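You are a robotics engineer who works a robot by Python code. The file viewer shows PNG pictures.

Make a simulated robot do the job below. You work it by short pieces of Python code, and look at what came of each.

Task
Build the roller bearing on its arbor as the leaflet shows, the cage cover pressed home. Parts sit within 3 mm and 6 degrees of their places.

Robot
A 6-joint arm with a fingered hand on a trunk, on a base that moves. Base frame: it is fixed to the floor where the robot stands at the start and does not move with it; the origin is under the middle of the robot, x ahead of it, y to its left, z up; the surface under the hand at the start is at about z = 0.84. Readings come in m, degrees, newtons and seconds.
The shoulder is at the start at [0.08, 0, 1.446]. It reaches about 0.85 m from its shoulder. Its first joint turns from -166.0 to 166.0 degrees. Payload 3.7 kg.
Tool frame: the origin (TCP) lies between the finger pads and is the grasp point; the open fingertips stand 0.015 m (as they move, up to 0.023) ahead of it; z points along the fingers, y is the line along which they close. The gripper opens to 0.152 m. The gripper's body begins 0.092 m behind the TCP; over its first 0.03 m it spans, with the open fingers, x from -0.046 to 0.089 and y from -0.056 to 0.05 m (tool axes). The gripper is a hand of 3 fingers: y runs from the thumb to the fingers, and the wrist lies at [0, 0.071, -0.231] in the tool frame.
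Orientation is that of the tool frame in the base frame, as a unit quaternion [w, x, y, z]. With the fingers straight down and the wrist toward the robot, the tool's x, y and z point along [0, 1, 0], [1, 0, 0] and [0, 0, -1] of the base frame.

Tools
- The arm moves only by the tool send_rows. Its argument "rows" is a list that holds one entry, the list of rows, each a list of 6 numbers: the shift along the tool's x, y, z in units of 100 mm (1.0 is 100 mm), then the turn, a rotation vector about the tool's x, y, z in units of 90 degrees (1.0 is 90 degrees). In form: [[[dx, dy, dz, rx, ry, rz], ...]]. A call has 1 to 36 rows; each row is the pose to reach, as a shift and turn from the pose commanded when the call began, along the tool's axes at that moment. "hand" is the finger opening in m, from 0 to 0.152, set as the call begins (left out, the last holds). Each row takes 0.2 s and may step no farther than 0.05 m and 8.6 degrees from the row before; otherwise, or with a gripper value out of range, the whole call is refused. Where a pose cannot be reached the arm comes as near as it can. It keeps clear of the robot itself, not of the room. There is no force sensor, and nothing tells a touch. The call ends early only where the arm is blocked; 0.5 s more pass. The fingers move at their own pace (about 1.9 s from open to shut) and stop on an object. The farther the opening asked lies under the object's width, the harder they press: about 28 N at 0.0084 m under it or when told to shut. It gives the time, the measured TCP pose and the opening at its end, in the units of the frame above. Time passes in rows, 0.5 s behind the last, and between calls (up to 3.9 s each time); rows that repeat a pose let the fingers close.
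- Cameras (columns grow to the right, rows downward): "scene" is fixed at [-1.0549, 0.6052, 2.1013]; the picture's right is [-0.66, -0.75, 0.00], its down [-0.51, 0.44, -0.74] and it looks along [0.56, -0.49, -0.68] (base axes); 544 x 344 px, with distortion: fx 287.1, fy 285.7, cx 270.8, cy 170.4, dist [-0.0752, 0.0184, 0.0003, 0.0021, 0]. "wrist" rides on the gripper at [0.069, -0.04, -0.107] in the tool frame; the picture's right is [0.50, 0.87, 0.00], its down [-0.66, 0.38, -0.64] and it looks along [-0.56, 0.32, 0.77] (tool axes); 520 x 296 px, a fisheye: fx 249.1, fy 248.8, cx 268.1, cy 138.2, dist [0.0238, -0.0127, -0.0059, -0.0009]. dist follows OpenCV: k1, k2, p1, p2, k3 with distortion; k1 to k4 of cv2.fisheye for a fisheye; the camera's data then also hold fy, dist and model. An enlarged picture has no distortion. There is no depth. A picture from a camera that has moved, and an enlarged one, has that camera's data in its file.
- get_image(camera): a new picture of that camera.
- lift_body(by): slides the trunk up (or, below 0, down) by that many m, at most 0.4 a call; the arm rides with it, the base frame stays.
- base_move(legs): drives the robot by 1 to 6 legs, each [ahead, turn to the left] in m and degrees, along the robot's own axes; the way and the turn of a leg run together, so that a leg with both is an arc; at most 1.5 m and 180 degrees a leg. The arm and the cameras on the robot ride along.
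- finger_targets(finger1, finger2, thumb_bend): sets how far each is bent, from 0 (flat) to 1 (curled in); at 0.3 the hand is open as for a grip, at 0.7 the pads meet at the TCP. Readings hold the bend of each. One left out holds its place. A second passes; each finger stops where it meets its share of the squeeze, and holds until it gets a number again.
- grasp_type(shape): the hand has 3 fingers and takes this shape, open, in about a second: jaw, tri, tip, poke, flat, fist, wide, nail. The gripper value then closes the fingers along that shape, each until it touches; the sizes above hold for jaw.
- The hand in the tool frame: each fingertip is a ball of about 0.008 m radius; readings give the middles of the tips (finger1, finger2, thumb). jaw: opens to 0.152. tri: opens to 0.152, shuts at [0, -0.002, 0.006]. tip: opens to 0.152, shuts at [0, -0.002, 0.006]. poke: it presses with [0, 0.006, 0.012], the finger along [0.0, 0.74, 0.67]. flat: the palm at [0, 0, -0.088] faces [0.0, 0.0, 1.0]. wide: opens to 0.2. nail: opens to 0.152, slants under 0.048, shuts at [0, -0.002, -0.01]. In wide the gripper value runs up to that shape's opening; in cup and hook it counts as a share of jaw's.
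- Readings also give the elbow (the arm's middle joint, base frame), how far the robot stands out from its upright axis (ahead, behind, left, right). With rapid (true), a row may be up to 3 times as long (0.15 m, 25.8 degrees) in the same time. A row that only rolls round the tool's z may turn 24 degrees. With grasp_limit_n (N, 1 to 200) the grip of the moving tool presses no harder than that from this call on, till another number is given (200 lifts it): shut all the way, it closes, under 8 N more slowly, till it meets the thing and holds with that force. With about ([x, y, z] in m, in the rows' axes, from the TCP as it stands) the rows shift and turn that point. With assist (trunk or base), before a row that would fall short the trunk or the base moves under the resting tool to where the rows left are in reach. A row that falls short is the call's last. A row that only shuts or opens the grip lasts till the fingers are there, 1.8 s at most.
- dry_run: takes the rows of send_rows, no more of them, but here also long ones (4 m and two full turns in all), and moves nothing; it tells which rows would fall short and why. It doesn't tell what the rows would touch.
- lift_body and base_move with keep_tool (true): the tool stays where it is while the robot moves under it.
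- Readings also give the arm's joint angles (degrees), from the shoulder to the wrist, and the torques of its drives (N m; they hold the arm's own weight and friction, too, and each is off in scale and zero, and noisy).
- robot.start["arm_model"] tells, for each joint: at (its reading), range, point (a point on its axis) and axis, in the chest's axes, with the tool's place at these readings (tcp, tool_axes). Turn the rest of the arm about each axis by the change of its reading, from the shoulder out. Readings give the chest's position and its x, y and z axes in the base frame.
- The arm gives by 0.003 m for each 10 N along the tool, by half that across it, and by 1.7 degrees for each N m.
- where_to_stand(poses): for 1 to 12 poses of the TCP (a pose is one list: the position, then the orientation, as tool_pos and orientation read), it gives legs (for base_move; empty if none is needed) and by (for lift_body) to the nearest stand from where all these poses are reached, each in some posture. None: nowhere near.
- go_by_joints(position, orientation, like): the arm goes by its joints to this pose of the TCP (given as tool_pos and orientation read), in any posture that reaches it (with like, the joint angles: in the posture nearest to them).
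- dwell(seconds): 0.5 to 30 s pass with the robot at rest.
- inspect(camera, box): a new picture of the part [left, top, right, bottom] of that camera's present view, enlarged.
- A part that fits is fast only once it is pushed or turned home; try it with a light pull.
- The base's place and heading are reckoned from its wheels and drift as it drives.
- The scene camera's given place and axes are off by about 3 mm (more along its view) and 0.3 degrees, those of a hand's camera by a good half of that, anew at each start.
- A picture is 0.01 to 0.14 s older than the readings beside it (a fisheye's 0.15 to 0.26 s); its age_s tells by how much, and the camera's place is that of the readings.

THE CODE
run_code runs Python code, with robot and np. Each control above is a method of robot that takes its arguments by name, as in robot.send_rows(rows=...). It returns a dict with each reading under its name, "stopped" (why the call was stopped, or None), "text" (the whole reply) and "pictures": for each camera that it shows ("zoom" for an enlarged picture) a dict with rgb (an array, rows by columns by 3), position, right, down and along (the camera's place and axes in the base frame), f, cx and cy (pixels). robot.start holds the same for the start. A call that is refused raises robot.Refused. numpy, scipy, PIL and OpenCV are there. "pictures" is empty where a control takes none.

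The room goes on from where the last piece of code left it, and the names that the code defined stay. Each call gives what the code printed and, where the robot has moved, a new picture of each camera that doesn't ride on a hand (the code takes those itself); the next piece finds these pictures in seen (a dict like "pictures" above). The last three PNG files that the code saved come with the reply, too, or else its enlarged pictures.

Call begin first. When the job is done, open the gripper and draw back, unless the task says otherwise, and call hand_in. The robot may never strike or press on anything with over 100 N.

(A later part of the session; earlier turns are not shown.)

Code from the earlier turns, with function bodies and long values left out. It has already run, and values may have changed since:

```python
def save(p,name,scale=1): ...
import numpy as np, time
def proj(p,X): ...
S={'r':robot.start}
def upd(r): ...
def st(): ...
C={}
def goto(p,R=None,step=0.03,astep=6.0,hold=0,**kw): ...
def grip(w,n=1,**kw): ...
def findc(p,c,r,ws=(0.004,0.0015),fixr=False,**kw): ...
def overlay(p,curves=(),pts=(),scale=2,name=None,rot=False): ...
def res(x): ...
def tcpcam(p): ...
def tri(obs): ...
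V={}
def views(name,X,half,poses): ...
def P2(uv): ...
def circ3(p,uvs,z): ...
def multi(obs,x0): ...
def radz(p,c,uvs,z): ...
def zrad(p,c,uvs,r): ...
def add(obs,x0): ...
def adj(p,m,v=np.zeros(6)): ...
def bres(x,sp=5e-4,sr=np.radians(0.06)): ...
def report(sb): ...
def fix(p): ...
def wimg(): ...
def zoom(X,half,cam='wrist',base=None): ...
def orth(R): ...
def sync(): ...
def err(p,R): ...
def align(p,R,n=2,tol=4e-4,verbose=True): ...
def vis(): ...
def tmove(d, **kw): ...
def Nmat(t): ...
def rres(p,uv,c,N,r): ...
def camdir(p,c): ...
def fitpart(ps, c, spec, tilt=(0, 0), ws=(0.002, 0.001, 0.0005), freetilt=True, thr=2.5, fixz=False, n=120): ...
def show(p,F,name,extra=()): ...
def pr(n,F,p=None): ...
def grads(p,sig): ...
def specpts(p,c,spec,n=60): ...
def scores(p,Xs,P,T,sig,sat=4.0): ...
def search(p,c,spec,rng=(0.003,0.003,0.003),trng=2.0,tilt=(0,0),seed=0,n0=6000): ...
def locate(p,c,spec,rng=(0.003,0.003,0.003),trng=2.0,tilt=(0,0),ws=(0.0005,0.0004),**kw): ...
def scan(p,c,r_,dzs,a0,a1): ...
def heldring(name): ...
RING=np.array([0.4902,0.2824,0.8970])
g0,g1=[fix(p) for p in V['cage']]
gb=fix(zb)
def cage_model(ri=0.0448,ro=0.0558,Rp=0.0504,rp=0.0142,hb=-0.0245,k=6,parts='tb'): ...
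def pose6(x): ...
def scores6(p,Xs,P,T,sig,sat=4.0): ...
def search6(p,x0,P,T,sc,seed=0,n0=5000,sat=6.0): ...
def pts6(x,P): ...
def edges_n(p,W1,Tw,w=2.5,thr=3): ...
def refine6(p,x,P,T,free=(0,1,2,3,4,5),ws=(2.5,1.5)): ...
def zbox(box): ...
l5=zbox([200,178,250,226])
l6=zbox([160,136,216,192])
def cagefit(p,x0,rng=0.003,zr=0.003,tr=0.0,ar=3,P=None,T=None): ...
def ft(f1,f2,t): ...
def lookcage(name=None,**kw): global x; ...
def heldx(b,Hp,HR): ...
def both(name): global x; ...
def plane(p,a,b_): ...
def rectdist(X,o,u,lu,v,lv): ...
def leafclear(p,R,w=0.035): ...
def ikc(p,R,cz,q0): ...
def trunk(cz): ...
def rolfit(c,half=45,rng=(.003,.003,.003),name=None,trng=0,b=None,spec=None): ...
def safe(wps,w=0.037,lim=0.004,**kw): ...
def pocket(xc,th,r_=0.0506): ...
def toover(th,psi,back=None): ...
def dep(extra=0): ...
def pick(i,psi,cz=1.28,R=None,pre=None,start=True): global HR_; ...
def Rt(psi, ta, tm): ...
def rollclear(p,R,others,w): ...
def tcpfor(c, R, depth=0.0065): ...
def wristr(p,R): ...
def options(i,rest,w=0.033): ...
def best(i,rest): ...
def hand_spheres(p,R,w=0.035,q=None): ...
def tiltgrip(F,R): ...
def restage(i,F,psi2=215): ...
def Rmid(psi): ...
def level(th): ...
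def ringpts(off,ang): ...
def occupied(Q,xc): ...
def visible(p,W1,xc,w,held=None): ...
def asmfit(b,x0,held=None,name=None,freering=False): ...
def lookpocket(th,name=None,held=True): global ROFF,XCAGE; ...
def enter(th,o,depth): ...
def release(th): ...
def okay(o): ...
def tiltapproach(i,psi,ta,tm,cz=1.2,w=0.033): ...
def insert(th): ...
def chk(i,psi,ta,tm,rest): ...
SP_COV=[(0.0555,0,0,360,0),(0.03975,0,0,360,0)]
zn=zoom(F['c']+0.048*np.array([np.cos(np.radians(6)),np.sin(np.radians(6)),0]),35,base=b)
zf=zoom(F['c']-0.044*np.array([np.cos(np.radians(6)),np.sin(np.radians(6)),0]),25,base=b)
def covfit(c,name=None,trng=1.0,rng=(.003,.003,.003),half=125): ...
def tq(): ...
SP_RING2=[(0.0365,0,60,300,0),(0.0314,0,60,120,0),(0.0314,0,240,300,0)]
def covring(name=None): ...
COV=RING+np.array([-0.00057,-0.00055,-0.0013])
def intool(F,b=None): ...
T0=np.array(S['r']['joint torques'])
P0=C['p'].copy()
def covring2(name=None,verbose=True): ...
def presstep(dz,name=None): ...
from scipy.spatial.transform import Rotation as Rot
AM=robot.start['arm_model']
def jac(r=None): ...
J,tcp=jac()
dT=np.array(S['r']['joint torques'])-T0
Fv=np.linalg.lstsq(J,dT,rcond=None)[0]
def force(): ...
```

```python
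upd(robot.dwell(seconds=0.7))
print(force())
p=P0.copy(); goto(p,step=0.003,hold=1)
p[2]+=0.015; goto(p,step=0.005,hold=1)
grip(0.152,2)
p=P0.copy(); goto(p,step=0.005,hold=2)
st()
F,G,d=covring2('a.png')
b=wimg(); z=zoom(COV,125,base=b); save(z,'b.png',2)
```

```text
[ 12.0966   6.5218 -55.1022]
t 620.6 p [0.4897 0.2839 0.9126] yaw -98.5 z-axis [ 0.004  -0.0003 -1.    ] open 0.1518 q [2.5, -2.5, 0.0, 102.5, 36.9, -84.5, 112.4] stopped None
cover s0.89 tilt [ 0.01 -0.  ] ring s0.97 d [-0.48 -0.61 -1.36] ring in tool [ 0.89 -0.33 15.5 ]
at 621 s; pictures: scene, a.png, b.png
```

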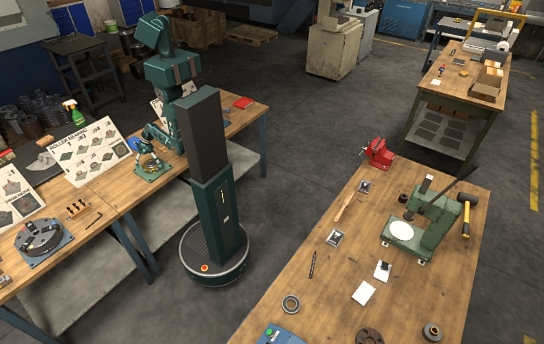

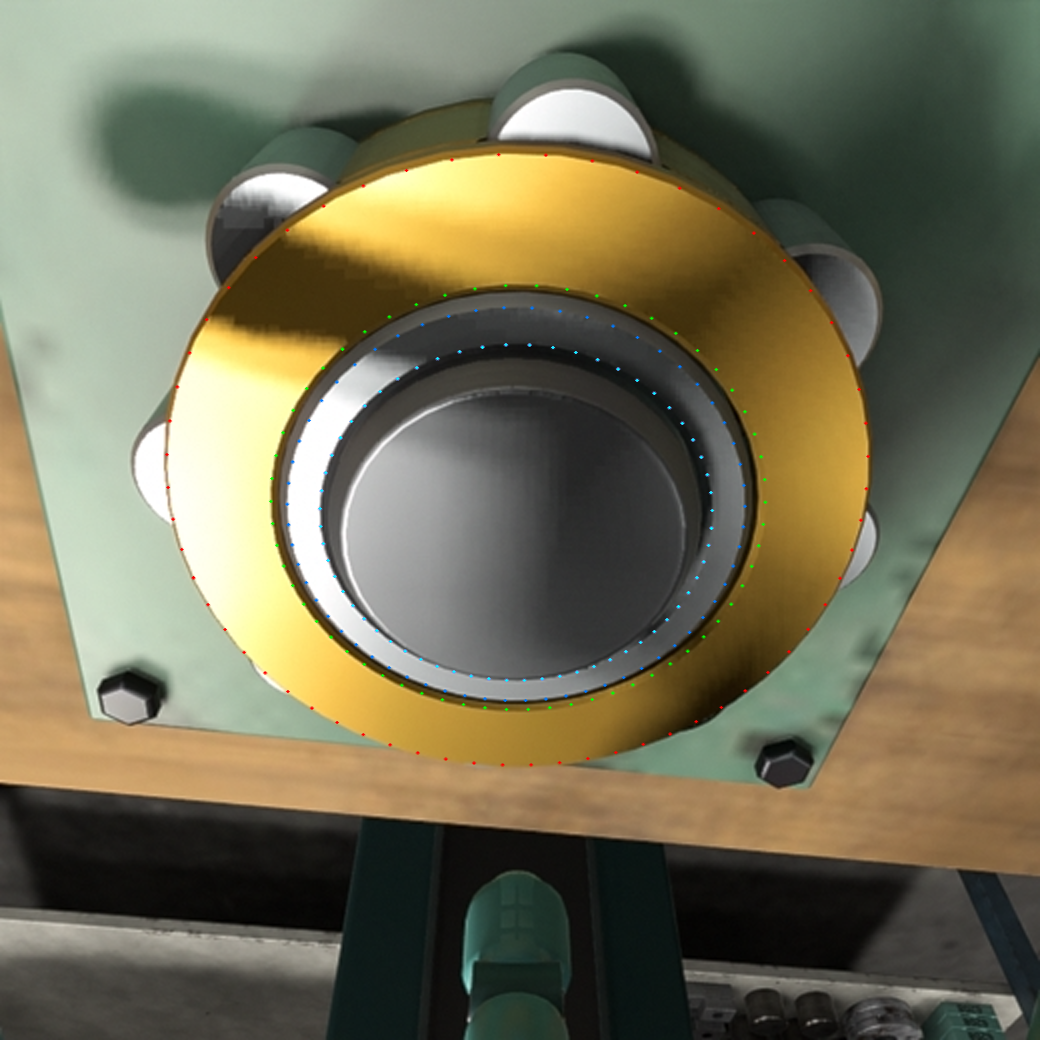

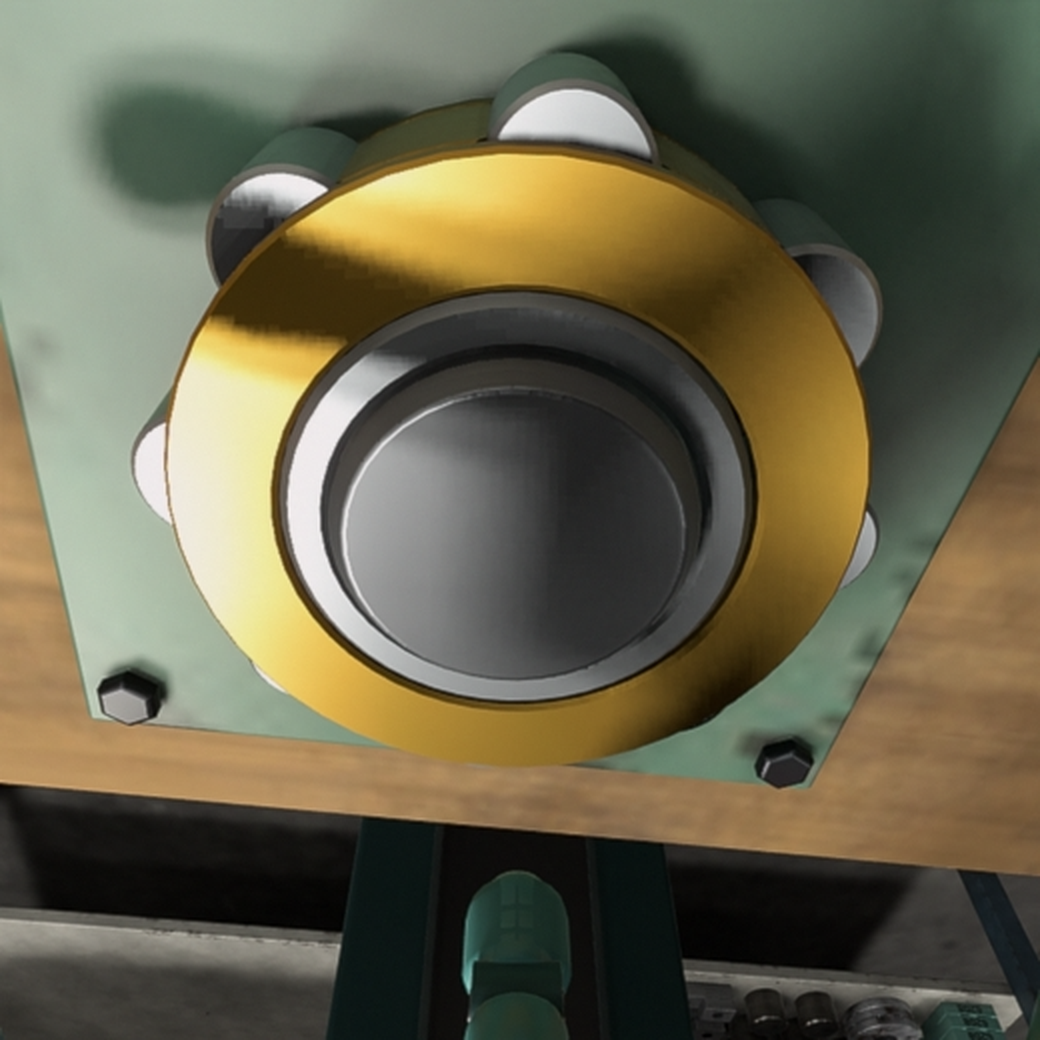

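```python
b=F['z'] if 'z' in F else None
bb=wimg(); t=bb['tR'].T@(covring2(verbose=False)[0]['c']-bb['tp']); print(t*1000)
ft(0.38,0.38,0.26); ft(0.38,0.38,0.26)
tmove([t[0],t[1]+0.014,0.0])
p=C['p'].copy(); p[2]-=(t[2]+0.002)
goto(p,step=0.004,hold=2)
st()
F,G,d=covring2('a.png')
```

```text
[ 0.4918  0.3429 16.8693]
(0.38, 0.38, 0.26) [0.37, 0.38, 0.31] radii [71.3 69.8 88.8] z [7.  5.6 3.5]
(0.38, 0.38, 0.26) [0.37, 0.38, 0.31] radii [71.3 69.8 88.8] z [7.  5.6 3.5]
t 624.9 p [0.4881 0.2702 0.8931] yaw -98.5 z-axis [ 0.004  -0.0003 -1.    ] open 0.1229 q [5.2, -3.1, 0.0, 98.9, 37.8, -82.8, 107.7] stopped None
cover s0.91 tilt [0. 0.] ring s0.97 d [-0.57 -0.6  -1.24] ring in tool [  0.19 -14.25  -3.5 ]
at 625 s; pictures: scene, a.png
```

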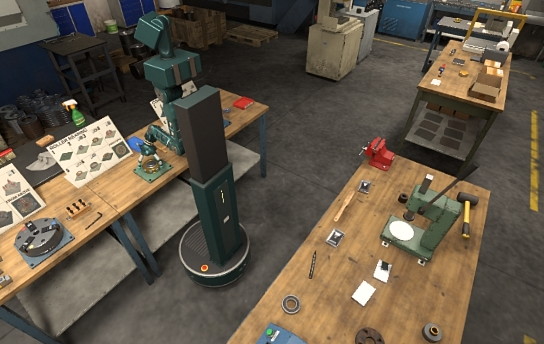

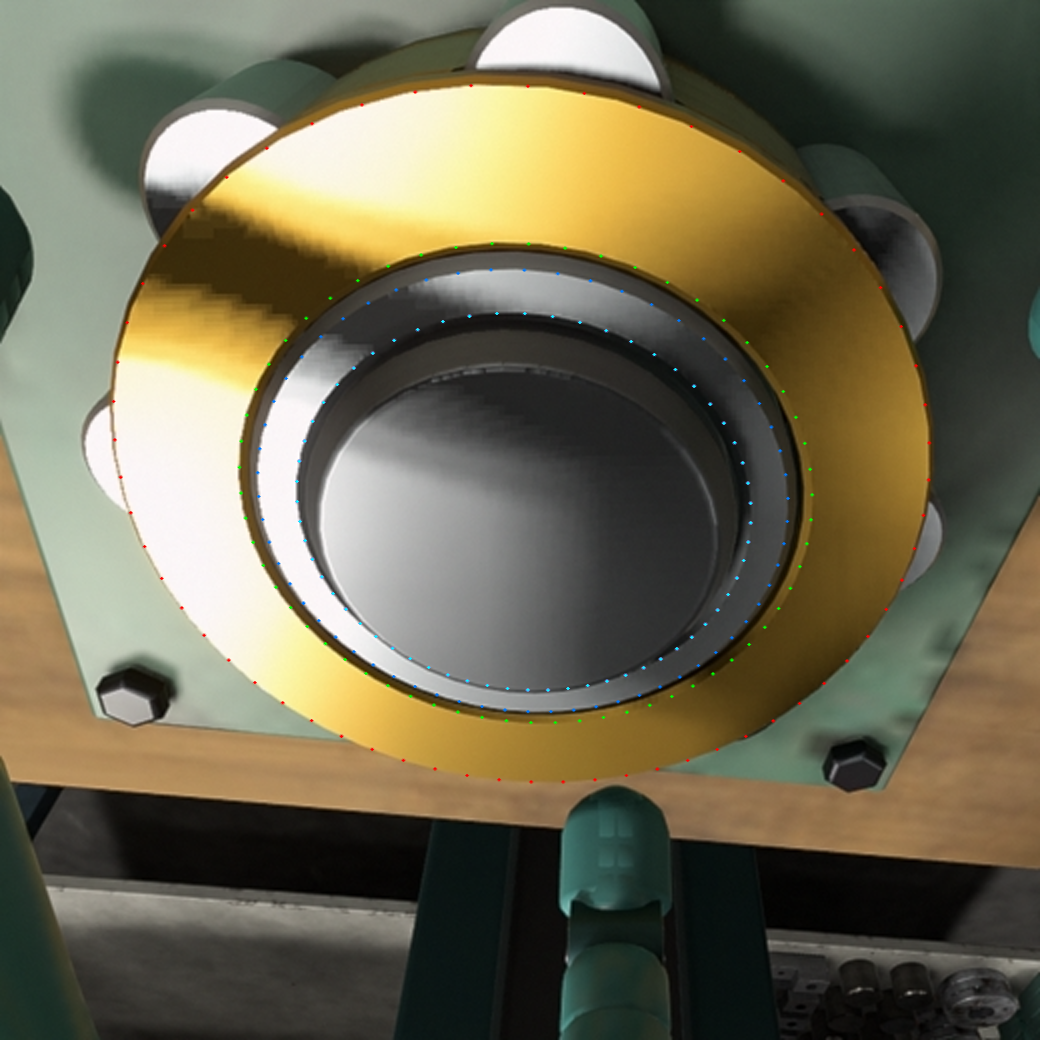

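```python
goto(C['p'].copy(),hold=1,grasp_limit_n=20)
ft(0.46,0.46,0.33); ft(0.52,0.52,0.38); ft(0.52,0.52,0.38)
F,G,d=covring2()
b0=wimg(); z0=zoom(COV,125,base=b0); save(z0,'a.png',2); T0=np.array(S['r']['joint torques'])
PP=C['p'].copy()
for dz in (0.002,0.004):
    p=PP.copy(); p[2]+=dz; goto(p,step=0.001,hold=2)
    b=wimg(); z=zoom(COV,125,base=b)
    G=locate(z,RING,SP_RING2,rng=(0.003,0.003,0.003),trng=0.0)
    F=locate(z,G['c']+np.array([-0.0005,-0.0005,0.0]),SP_COV,rng=(0.0015,0.0015,0.004),trng=2.0)
    print(dz,'d',np.round((F['c']-G['c'])*1000,2),F['tilt'],F['score'],'ring in tool',np.round(b['tR'].T@(G['c']-b['tp'])*1000,2),np.round(force(),1))
save(z,'b.png',2)
```

```text
(0.46, 0.46, 0.33) [0.46, 0.46, 0.35] radii [54.  53.9 81.8] z [6.6 5.7 6.2]
(0.52, 0.52, 0.38) [0.46, 0.46, 0.37] radii [53.6 54.5 77.3] z [5.  6.7 6.2]
(0.52, 0.52, 0.38) [0.47, 0.46, 0.41] radii [53.  54.5 76. ] z [6.7 6.7 3.4]
cover s0.91 tilt [-0.01  0.  ] ring s0.98 d [-0.47 -0.54 -1.25] ring in tool [  0.05 -14.9   -4.26]
0.002 d [-0.52 -0.58 -1.23] [-0.0012  0.0009] 0.8980963949246689 ring in tool [  0.39 -14.71  -3.59] [-4.3 -2.2  7. ]
0.004 d [-0.48 -0.63 -1.19] [0.0048 0.0002] 0.9077612848052858 ring in tool [  0.33 -15.25  -1.3 ] [-3.7 -5.1  6.5]
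at 631 s; pictures: scene, a.png, b.png
```

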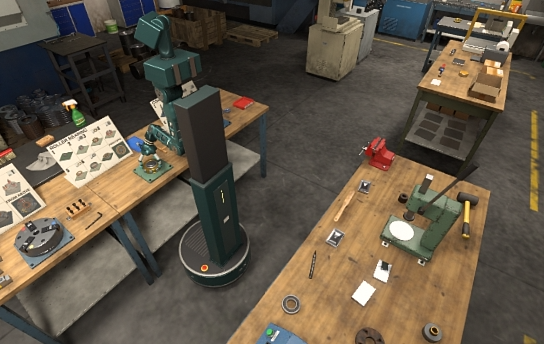

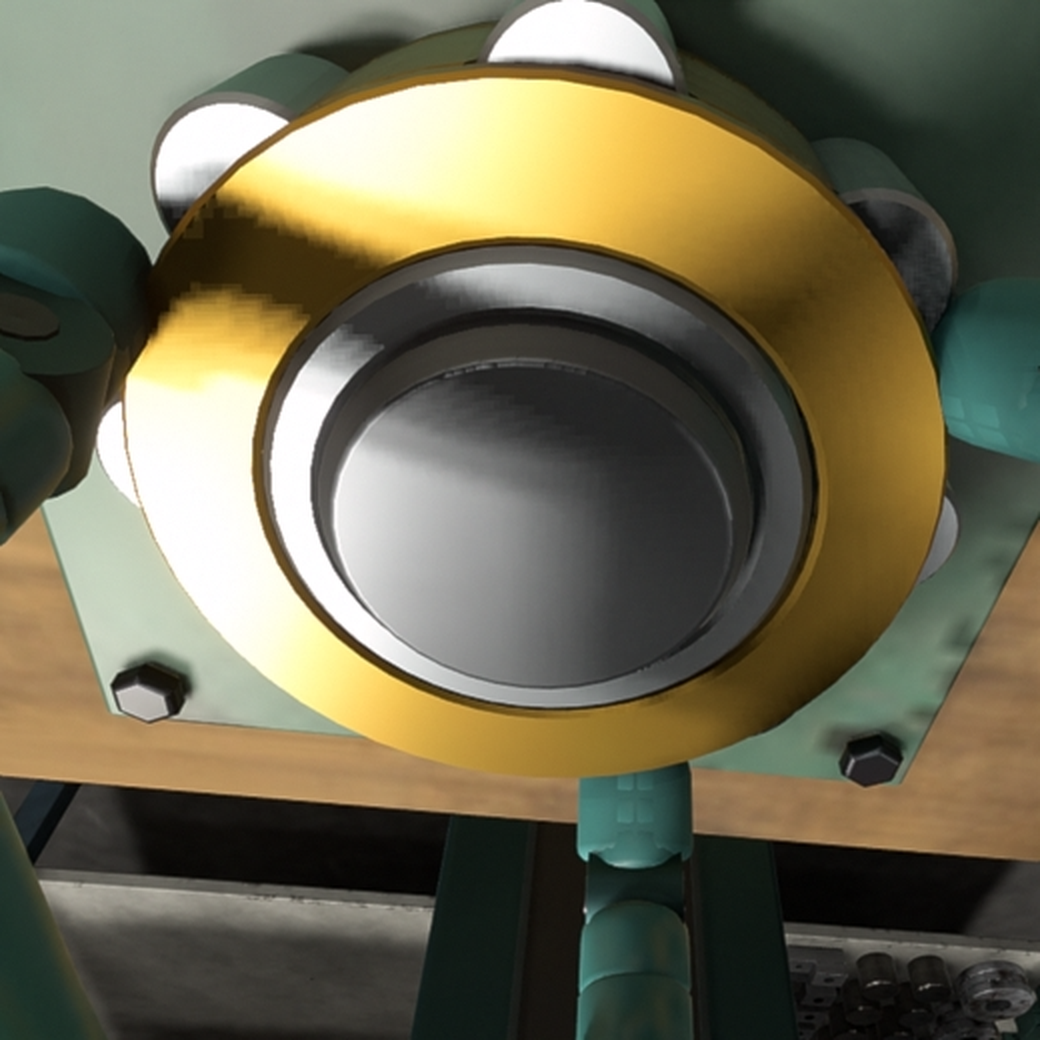

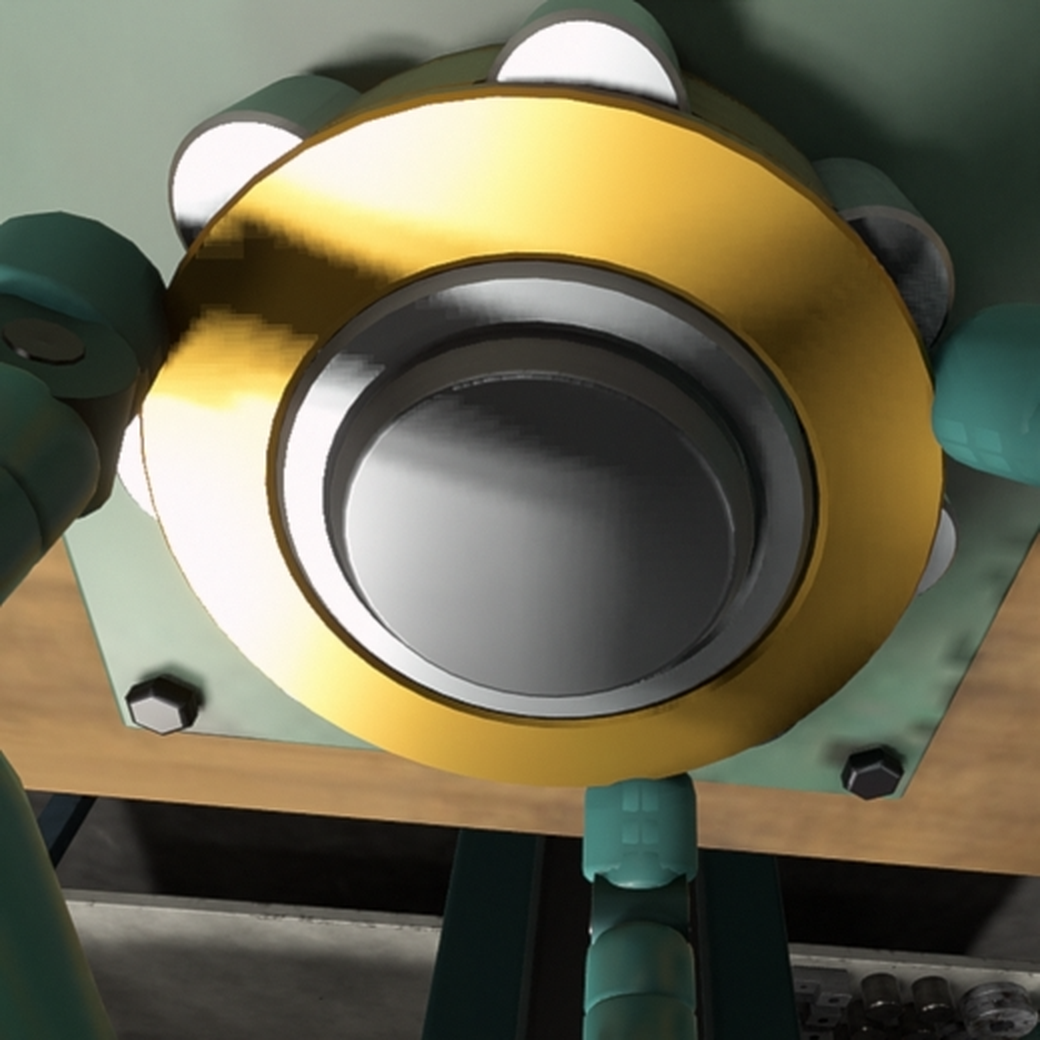

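```python
p=PP.copy(); p[2]+=0.0012
goto(p,step=0.001,hold=2)
ft(0.52,0.52,0.38)
def rolang(name=None):
    # angular positions of the visible roller tops, in a frame fixed to the ring and the plate's bolts
    b=wimg(); z=zoom(COV,125,base=b)
    G=locate(z,RING,SP_RING2,rng=(0.003,0.003,0.003),trng=0.0)
    # top view, rectified at the roller-top height
    c=G['c']+np.array([0,0,-0.0072]); 
    import cv2
    th=np.radians(np.arange(-60,130,0.1)); rr=np.arange(0.052,0.068,0.0001)
    X=np.stack([c[0]+rr[:,None]*np.cos(th)[None],c[1]+rr[:,None]*np.sin(th)[None],np.full((len(rr),len(th)),c[2])],-1)
    uv=proj(z,X.reshape(-1,3)).reshape(len(rr),len(th),2).astype(np.float32)
    im=cv2.remap(z['rgb'],uv[...,0],uv[...,1],cv2.INTER_LINEAR)
    return im,b,z,G
im0,b0,z0,G0=rolang()
R0=C['R'].copy(); P1=C['p'].copy(); cc=P1+R0@(b0['tR'].T@(G0['c']-b0['tp']))+np.array([-0.0005,-0.0005,0])
def twist(a):
    Rr=Rot.from_euler('z',a,degrees=True).as_matrix()
    goto(cc+Rr@(P1-cc),Rr@R0,step=0.001,astep=0.7,hold=2)
twist(2.5); st()
im1,b1,z1,G1=rolang()
from PIL import Image
Image.fromarray(np.vstack([im0,np.zeros((6,im0.shape[1],3),np.uint8),im1])).save('a.png')
save(z1,'b.png',2)
```

```text
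(0.52, 0.52, 0.38) [0.49, 0.49, 0.35] radii [47.8 49.  83.7] z [6.1 5.6 4.9]
t 634.8 p [0.4874 0.2661 0.8948] yaw -96.4 z-axis [ 0.0017 -0.0061 -1.    ] open 0.0997 q [5.4, -2.8, 0.0, 99.0, 37.9, -84.8, 106.1] stopped None
at 635 s; pictures: scene, a.png, b.png
```

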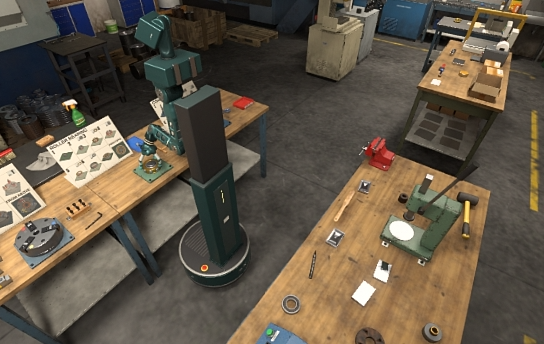

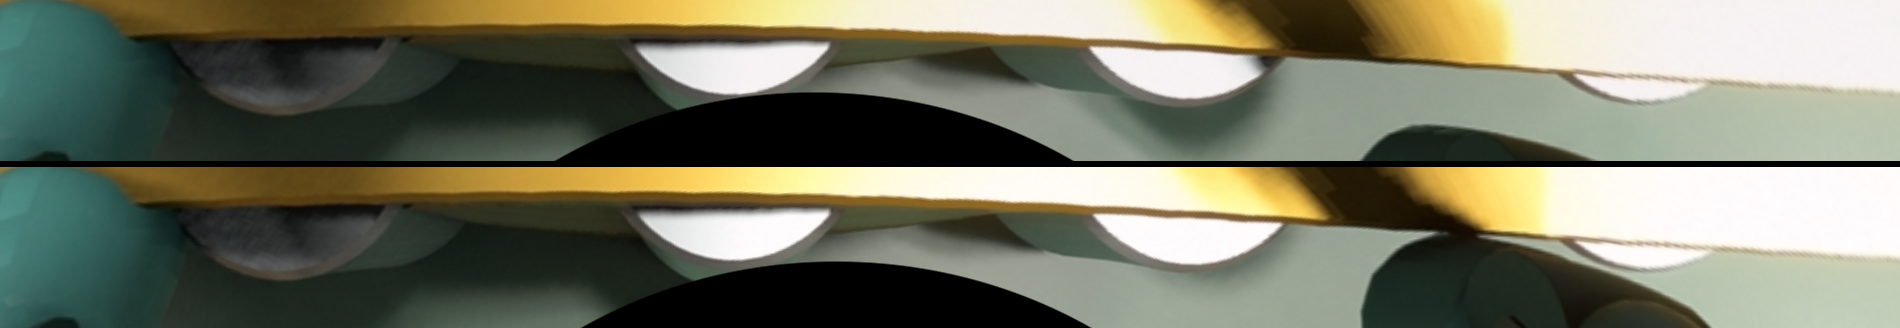

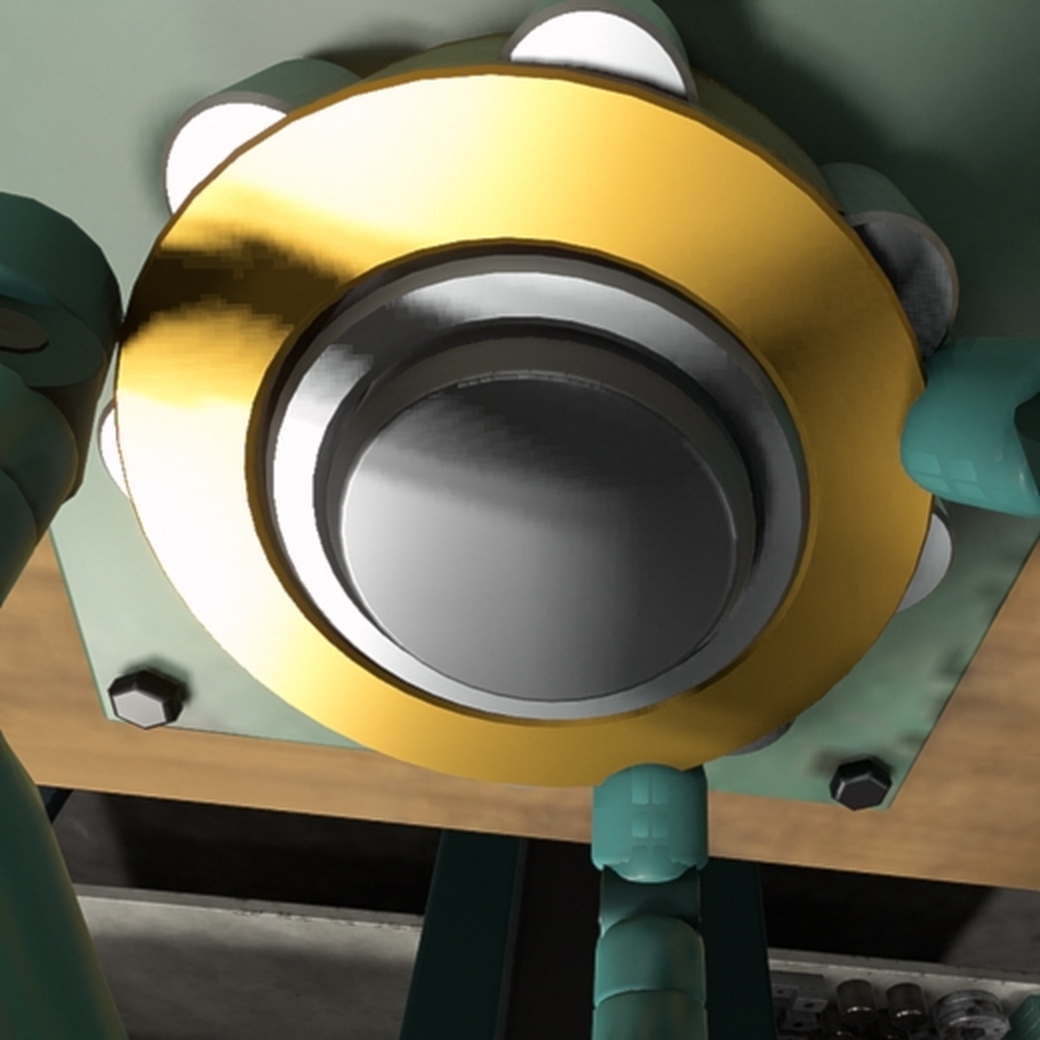

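```python
def covm(name=None,z=None,trng=5.0,rng=(0.003,0.003,0.004)):
    if z is None:
        b=wimg(); z=zoom(COV,125,base=b)
    G=locate(z,RING,SP_RING2,rng=(0.003,0.003,0.003),trng=0.0)
    best=None
    for dz in (-0.001,0.001):
        F=locate(z,G['c']+np.array([-0.0005,-0.0005,dz]),SP_COV,rng=rng,trng=trng)
        if best is None or F['score']>best['score']: best=F
    F=best
    print('d',np.round((F['c']-G['c'])*1000,2),'tilt',np.round(F['tilt'],2),'N',np.round(F['N'],3),'s %.2f %.2f'%(F['score'],G['score']))
    if name: overlay(z,F['curves']+G['curves'],name=name)
    return F,G
F,G=covm('a.png',z0)
F,G=covm('b.png')
print(S['r']['fingertips'],force())
```

```text
d [-0.16  0.76 -1.25] tilt [-0. -0.] N [[ 1.     0.    -0.001]
 [ 0.     1.     0.002]
 [ 0.001 -0.002  1.   ]] s 0.90 0.96
d [-0.19  0.84 -1.23] tilt [-0. -0.] N [[ 1.     0.    -0.001]
 [ 0.     1.     0.003]
 [ 0.001 -0.003  1.   ]] s 0.90 0.96
[[0.0414, 0.0239, 0.0061], [-0.0411, 0.0231, 0.0064], [-0.0003, -0.0837, 0.0049]] [-2.6012  5.8882 -2.5725]
at 635 s; pictures: a.png, b.png
```

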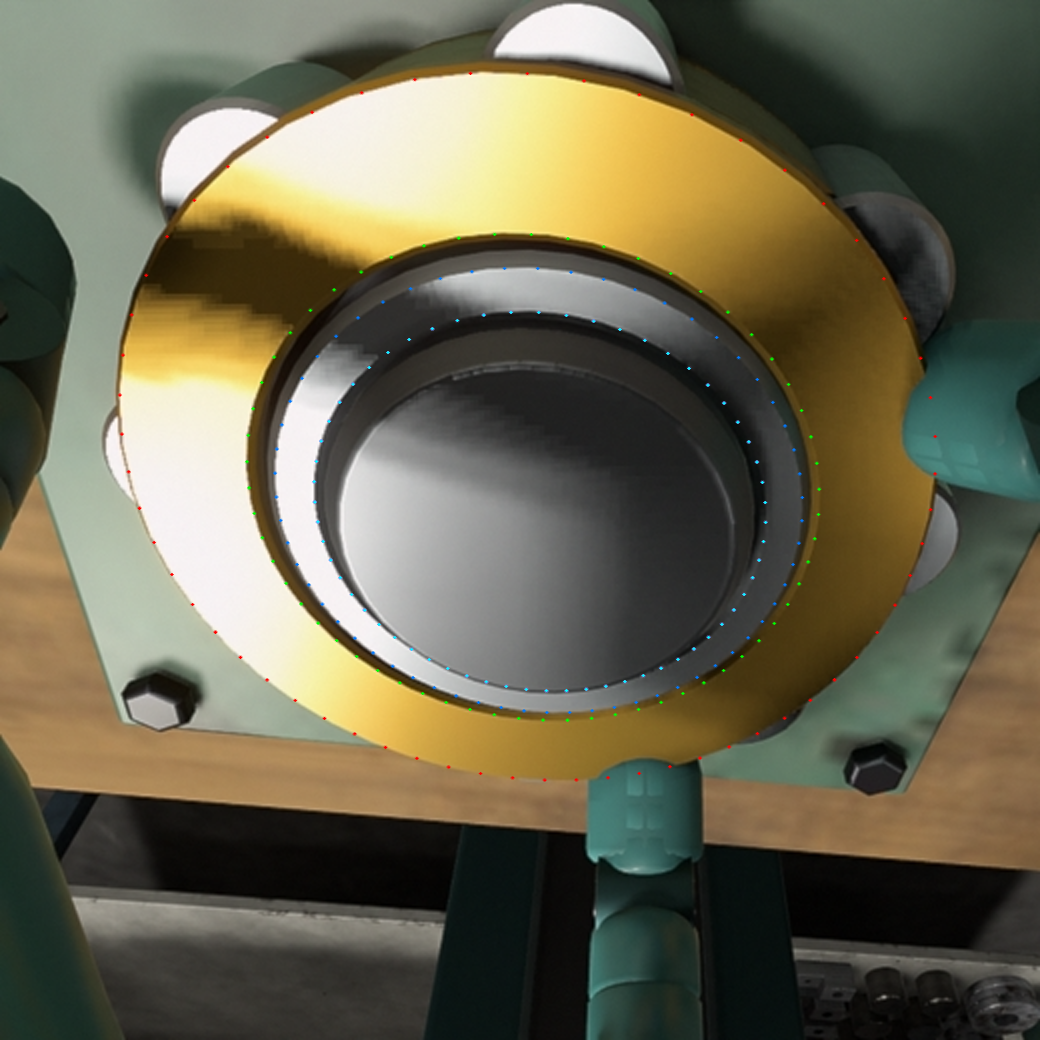

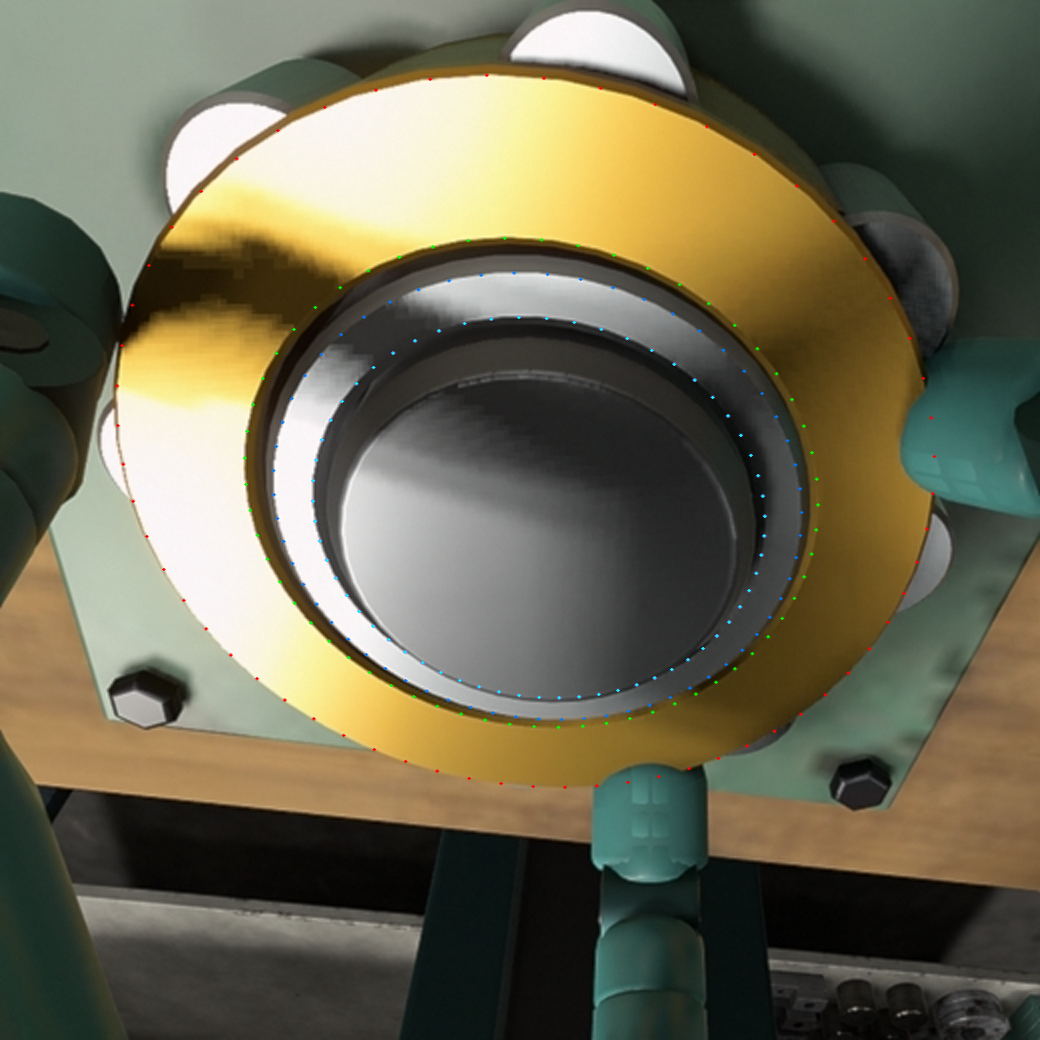

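```python
import cv2
def polar(z,dz,r0,r1,a0,a1,c=None,dr=0.00005,da=0.1):
    if c is None:
        c=locate(z,RING,SP_RING2,rng=(0.003,0.003,0.003),trng=0.0)['c']
    c=c+np.array([0,0,dz])
    th=np.radians(np.arange(a0,a1,da)); rr=np.arange(r0,r1,dr)
    X=np.stack([c[0]+rr[:,None]*np.cos(th)[None],c[1]+rr[:,None]*np.sin(th)[None],np.full((len(rr),len(th)),c[2])],-1)
    uv=proj(z,X.reshape(-1,3)).reshape(len(rr),len(th),2).astype(np.float32)
    return cv2.remap(z['rgb'],uv[...,0],uv[...,1],cv2.INTER_CUBIC)
ims=[polar(zz,-0.0385,0.047,0.063,-30,65) for zz in (z,z0,z1)]
out=np.vstack([np.vstack([i,np.zeros((4,i.shape[1],3),np.uint8)]) for i in ims])
out=(255*(out/255.)**0.6).astype(np.uint8)
for k in range(3):
    y=k*(ims[0].shape[0]+4)+int((0.0557-0.047)/0.00005)
    out[y,::8]=(255,0,0)
Image.fromarray(out).save('a.png')
```

```text
at 635 s; pictures: a.png
```

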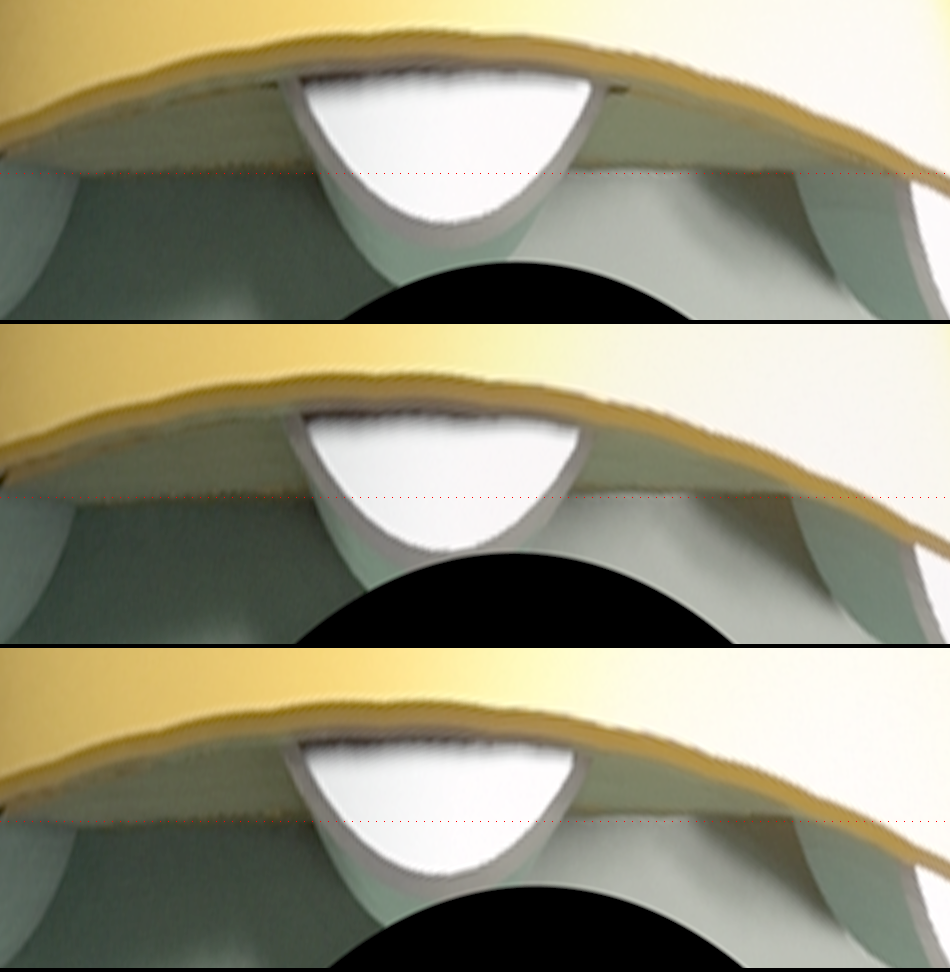

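```python
ft(0.43,0.43,0.28); ft(0.38,0.38,0.26)
twist(0)
F,G=covm('a.png')
p=C['p'].copy(); p[2]+=0.05; goto(p,step=0.008,hold=1)
st()
print([k for k in V.keys()])
```

```text
(0.43, 0.43, 0.28) [0.43, 0.43, 0.31] radii [60.9 60.4 88.7] z [5.9 6.5 5.4]
(0.38, 0.38, 0.26) [0.38, 0.38, 0.3] radii [67.6 68.6 91. ] z [6.3 5.4 4.3]
d [-0.21  0.78 -1.28] tilt [-0.  0.] N [[ 1.    -0.     0.001]
 [-0.     1.     0.003]
 [-0.001 -0.003  1.   ]] s 0.92 0.96
t 640.2 p [0.4884 0.2686 0.9452] yaw -98.5 z-axis [ 0.004  -0.0003 -1.    ] open 0.1235 q [5.3, -2.7, 0.0, 109.9, 37.5, -91.9, 114.6] stopped None
['cage', 'cage_b', 'inner', 'inner_b', 'cover', 'cover_b', 'tray', 'outer', 'outer_b', 'tray_b']
at 640 s; pictures: scene, a.png
```

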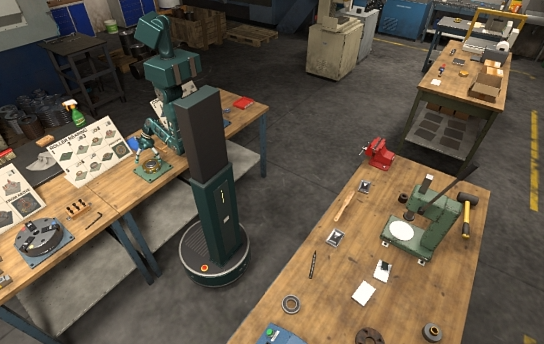

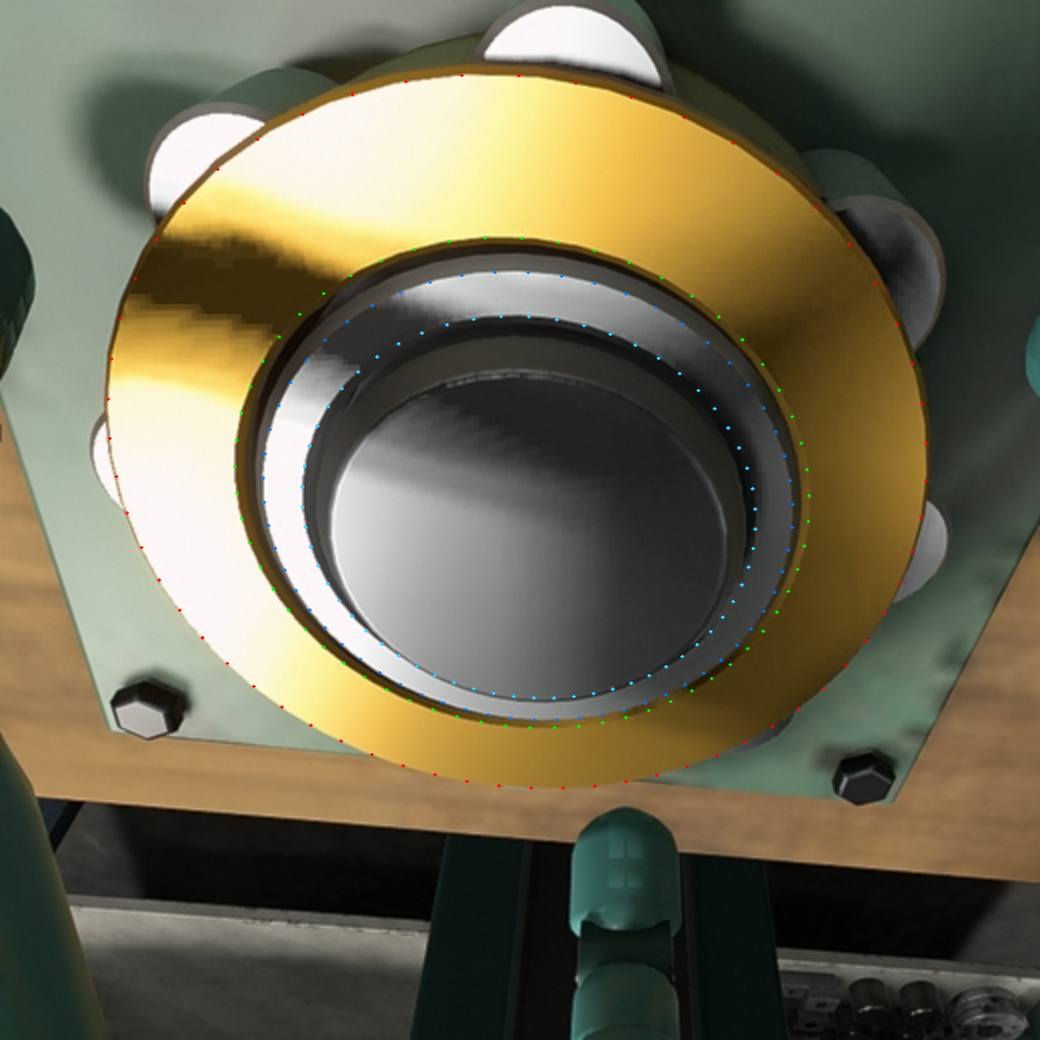

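```python
import os,glob
print(os.getcwd(), sorted(glob.glob('*.png')))
for k,v in V.items():
    print(k,type(v), (len(v) if isinstance(v,(list,tuple)) else v['rgb'].shape))
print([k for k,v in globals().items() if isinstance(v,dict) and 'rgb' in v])
```

```text
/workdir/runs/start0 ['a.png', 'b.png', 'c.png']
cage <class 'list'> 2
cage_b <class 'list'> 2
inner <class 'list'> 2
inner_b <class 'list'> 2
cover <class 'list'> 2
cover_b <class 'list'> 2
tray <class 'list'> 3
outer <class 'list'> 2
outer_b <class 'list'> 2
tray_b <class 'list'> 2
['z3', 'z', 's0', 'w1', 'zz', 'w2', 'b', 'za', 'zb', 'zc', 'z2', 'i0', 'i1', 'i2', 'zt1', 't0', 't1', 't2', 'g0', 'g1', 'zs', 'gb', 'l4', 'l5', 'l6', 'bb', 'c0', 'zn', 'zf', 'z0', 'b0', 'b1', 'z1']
at 640 s; pictures: none, as the robot has not moved
```

```python
from PIL import ImageDraw
names=['z3','s0','w1','w2','za','zb','zc','z2','i0','i1','i2','zt1','t0','g0','zs','gb','l4','l5','l6','c0','zn','zf']
tiles=[(n,globals()[n]['rgb']) for n in names]+[(k+str(i),p_['rgb']) for k in ('cover','cover_b','outer','outer_b') for i,p_ in enumerate(V[k])]
sheet=Image.new('RGB',(6*260,5*260))
for i,(n,im) in enumerate(tiles):
    I=Image.fromarray(im); I.thumbnail((260,260)); sheet.paste(I,((i%6)*260,(i//6)*260)); ImageDraw.Draw(sheet).text(((i%6)*260+3,(i//6)*260+3),n,fill=(255,0,0))
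sheet.save('a.png')
```

```text
at 640 s; pictures: a.png
```

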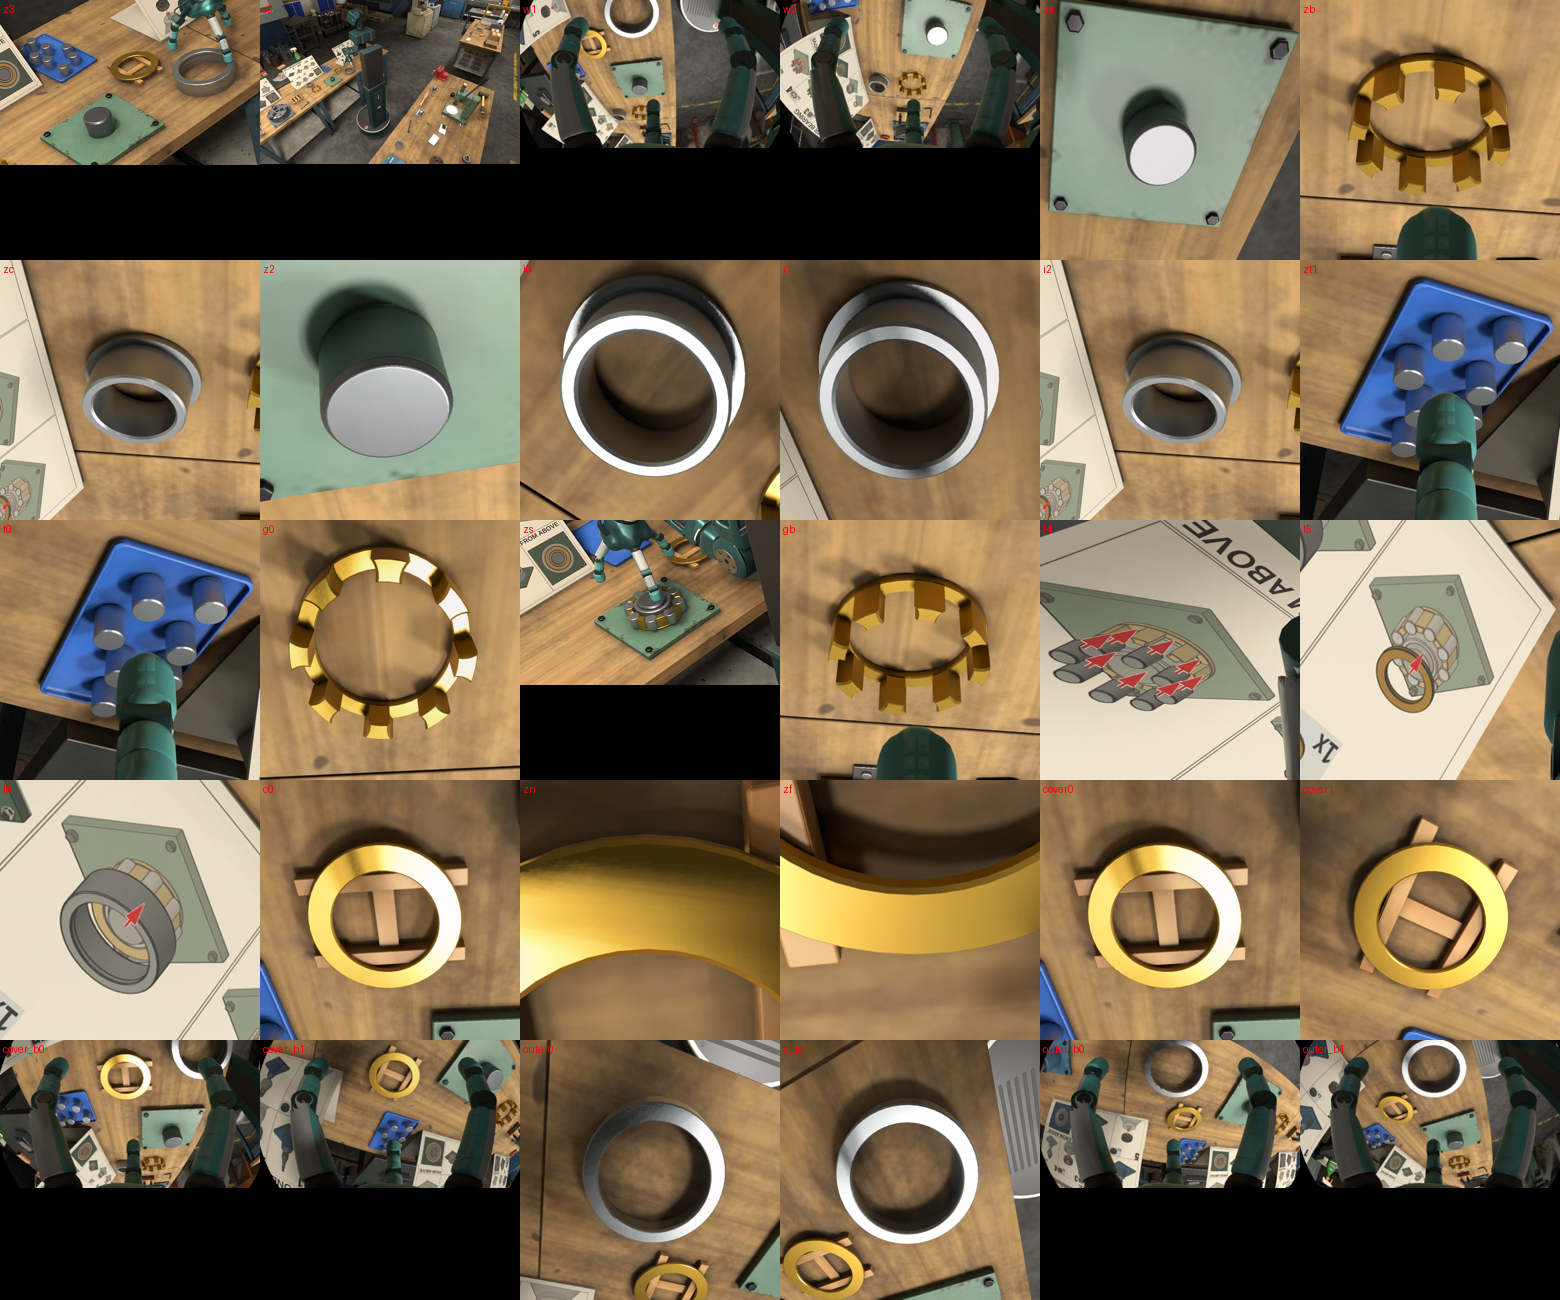

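```python
def up(p,s=1.5): 
    I=Image.fromarray(p['rgb']); return I.resize((int(I.width*s),int(I.height*s)),Image.BICUBIC)
sheet=Image.new('RGB',(1560,780)); sheet.paste(up(l5).rotate(220,resample=Image.BICUBIC),(0,0)); sheet.paste(up(l6).rotate(220,resample=Image.BICUBIC),(780,0)); sheet.save('a.png')
sheet=Image.new('RGB',(1560,780)); sheet.paste(up(zn),(0,0)); sheet.paste(up(zf),(780,0)); sheet.save('b.png')
sheet=Image.new('RGB',(1560,780)); sheet.paste(up(gb),(0,0)); sheet.paste(up(g0),(780,0)); sheet.save('c.png')
```

```text
at 640 s; pictures: a.png, b.png, c.png
```

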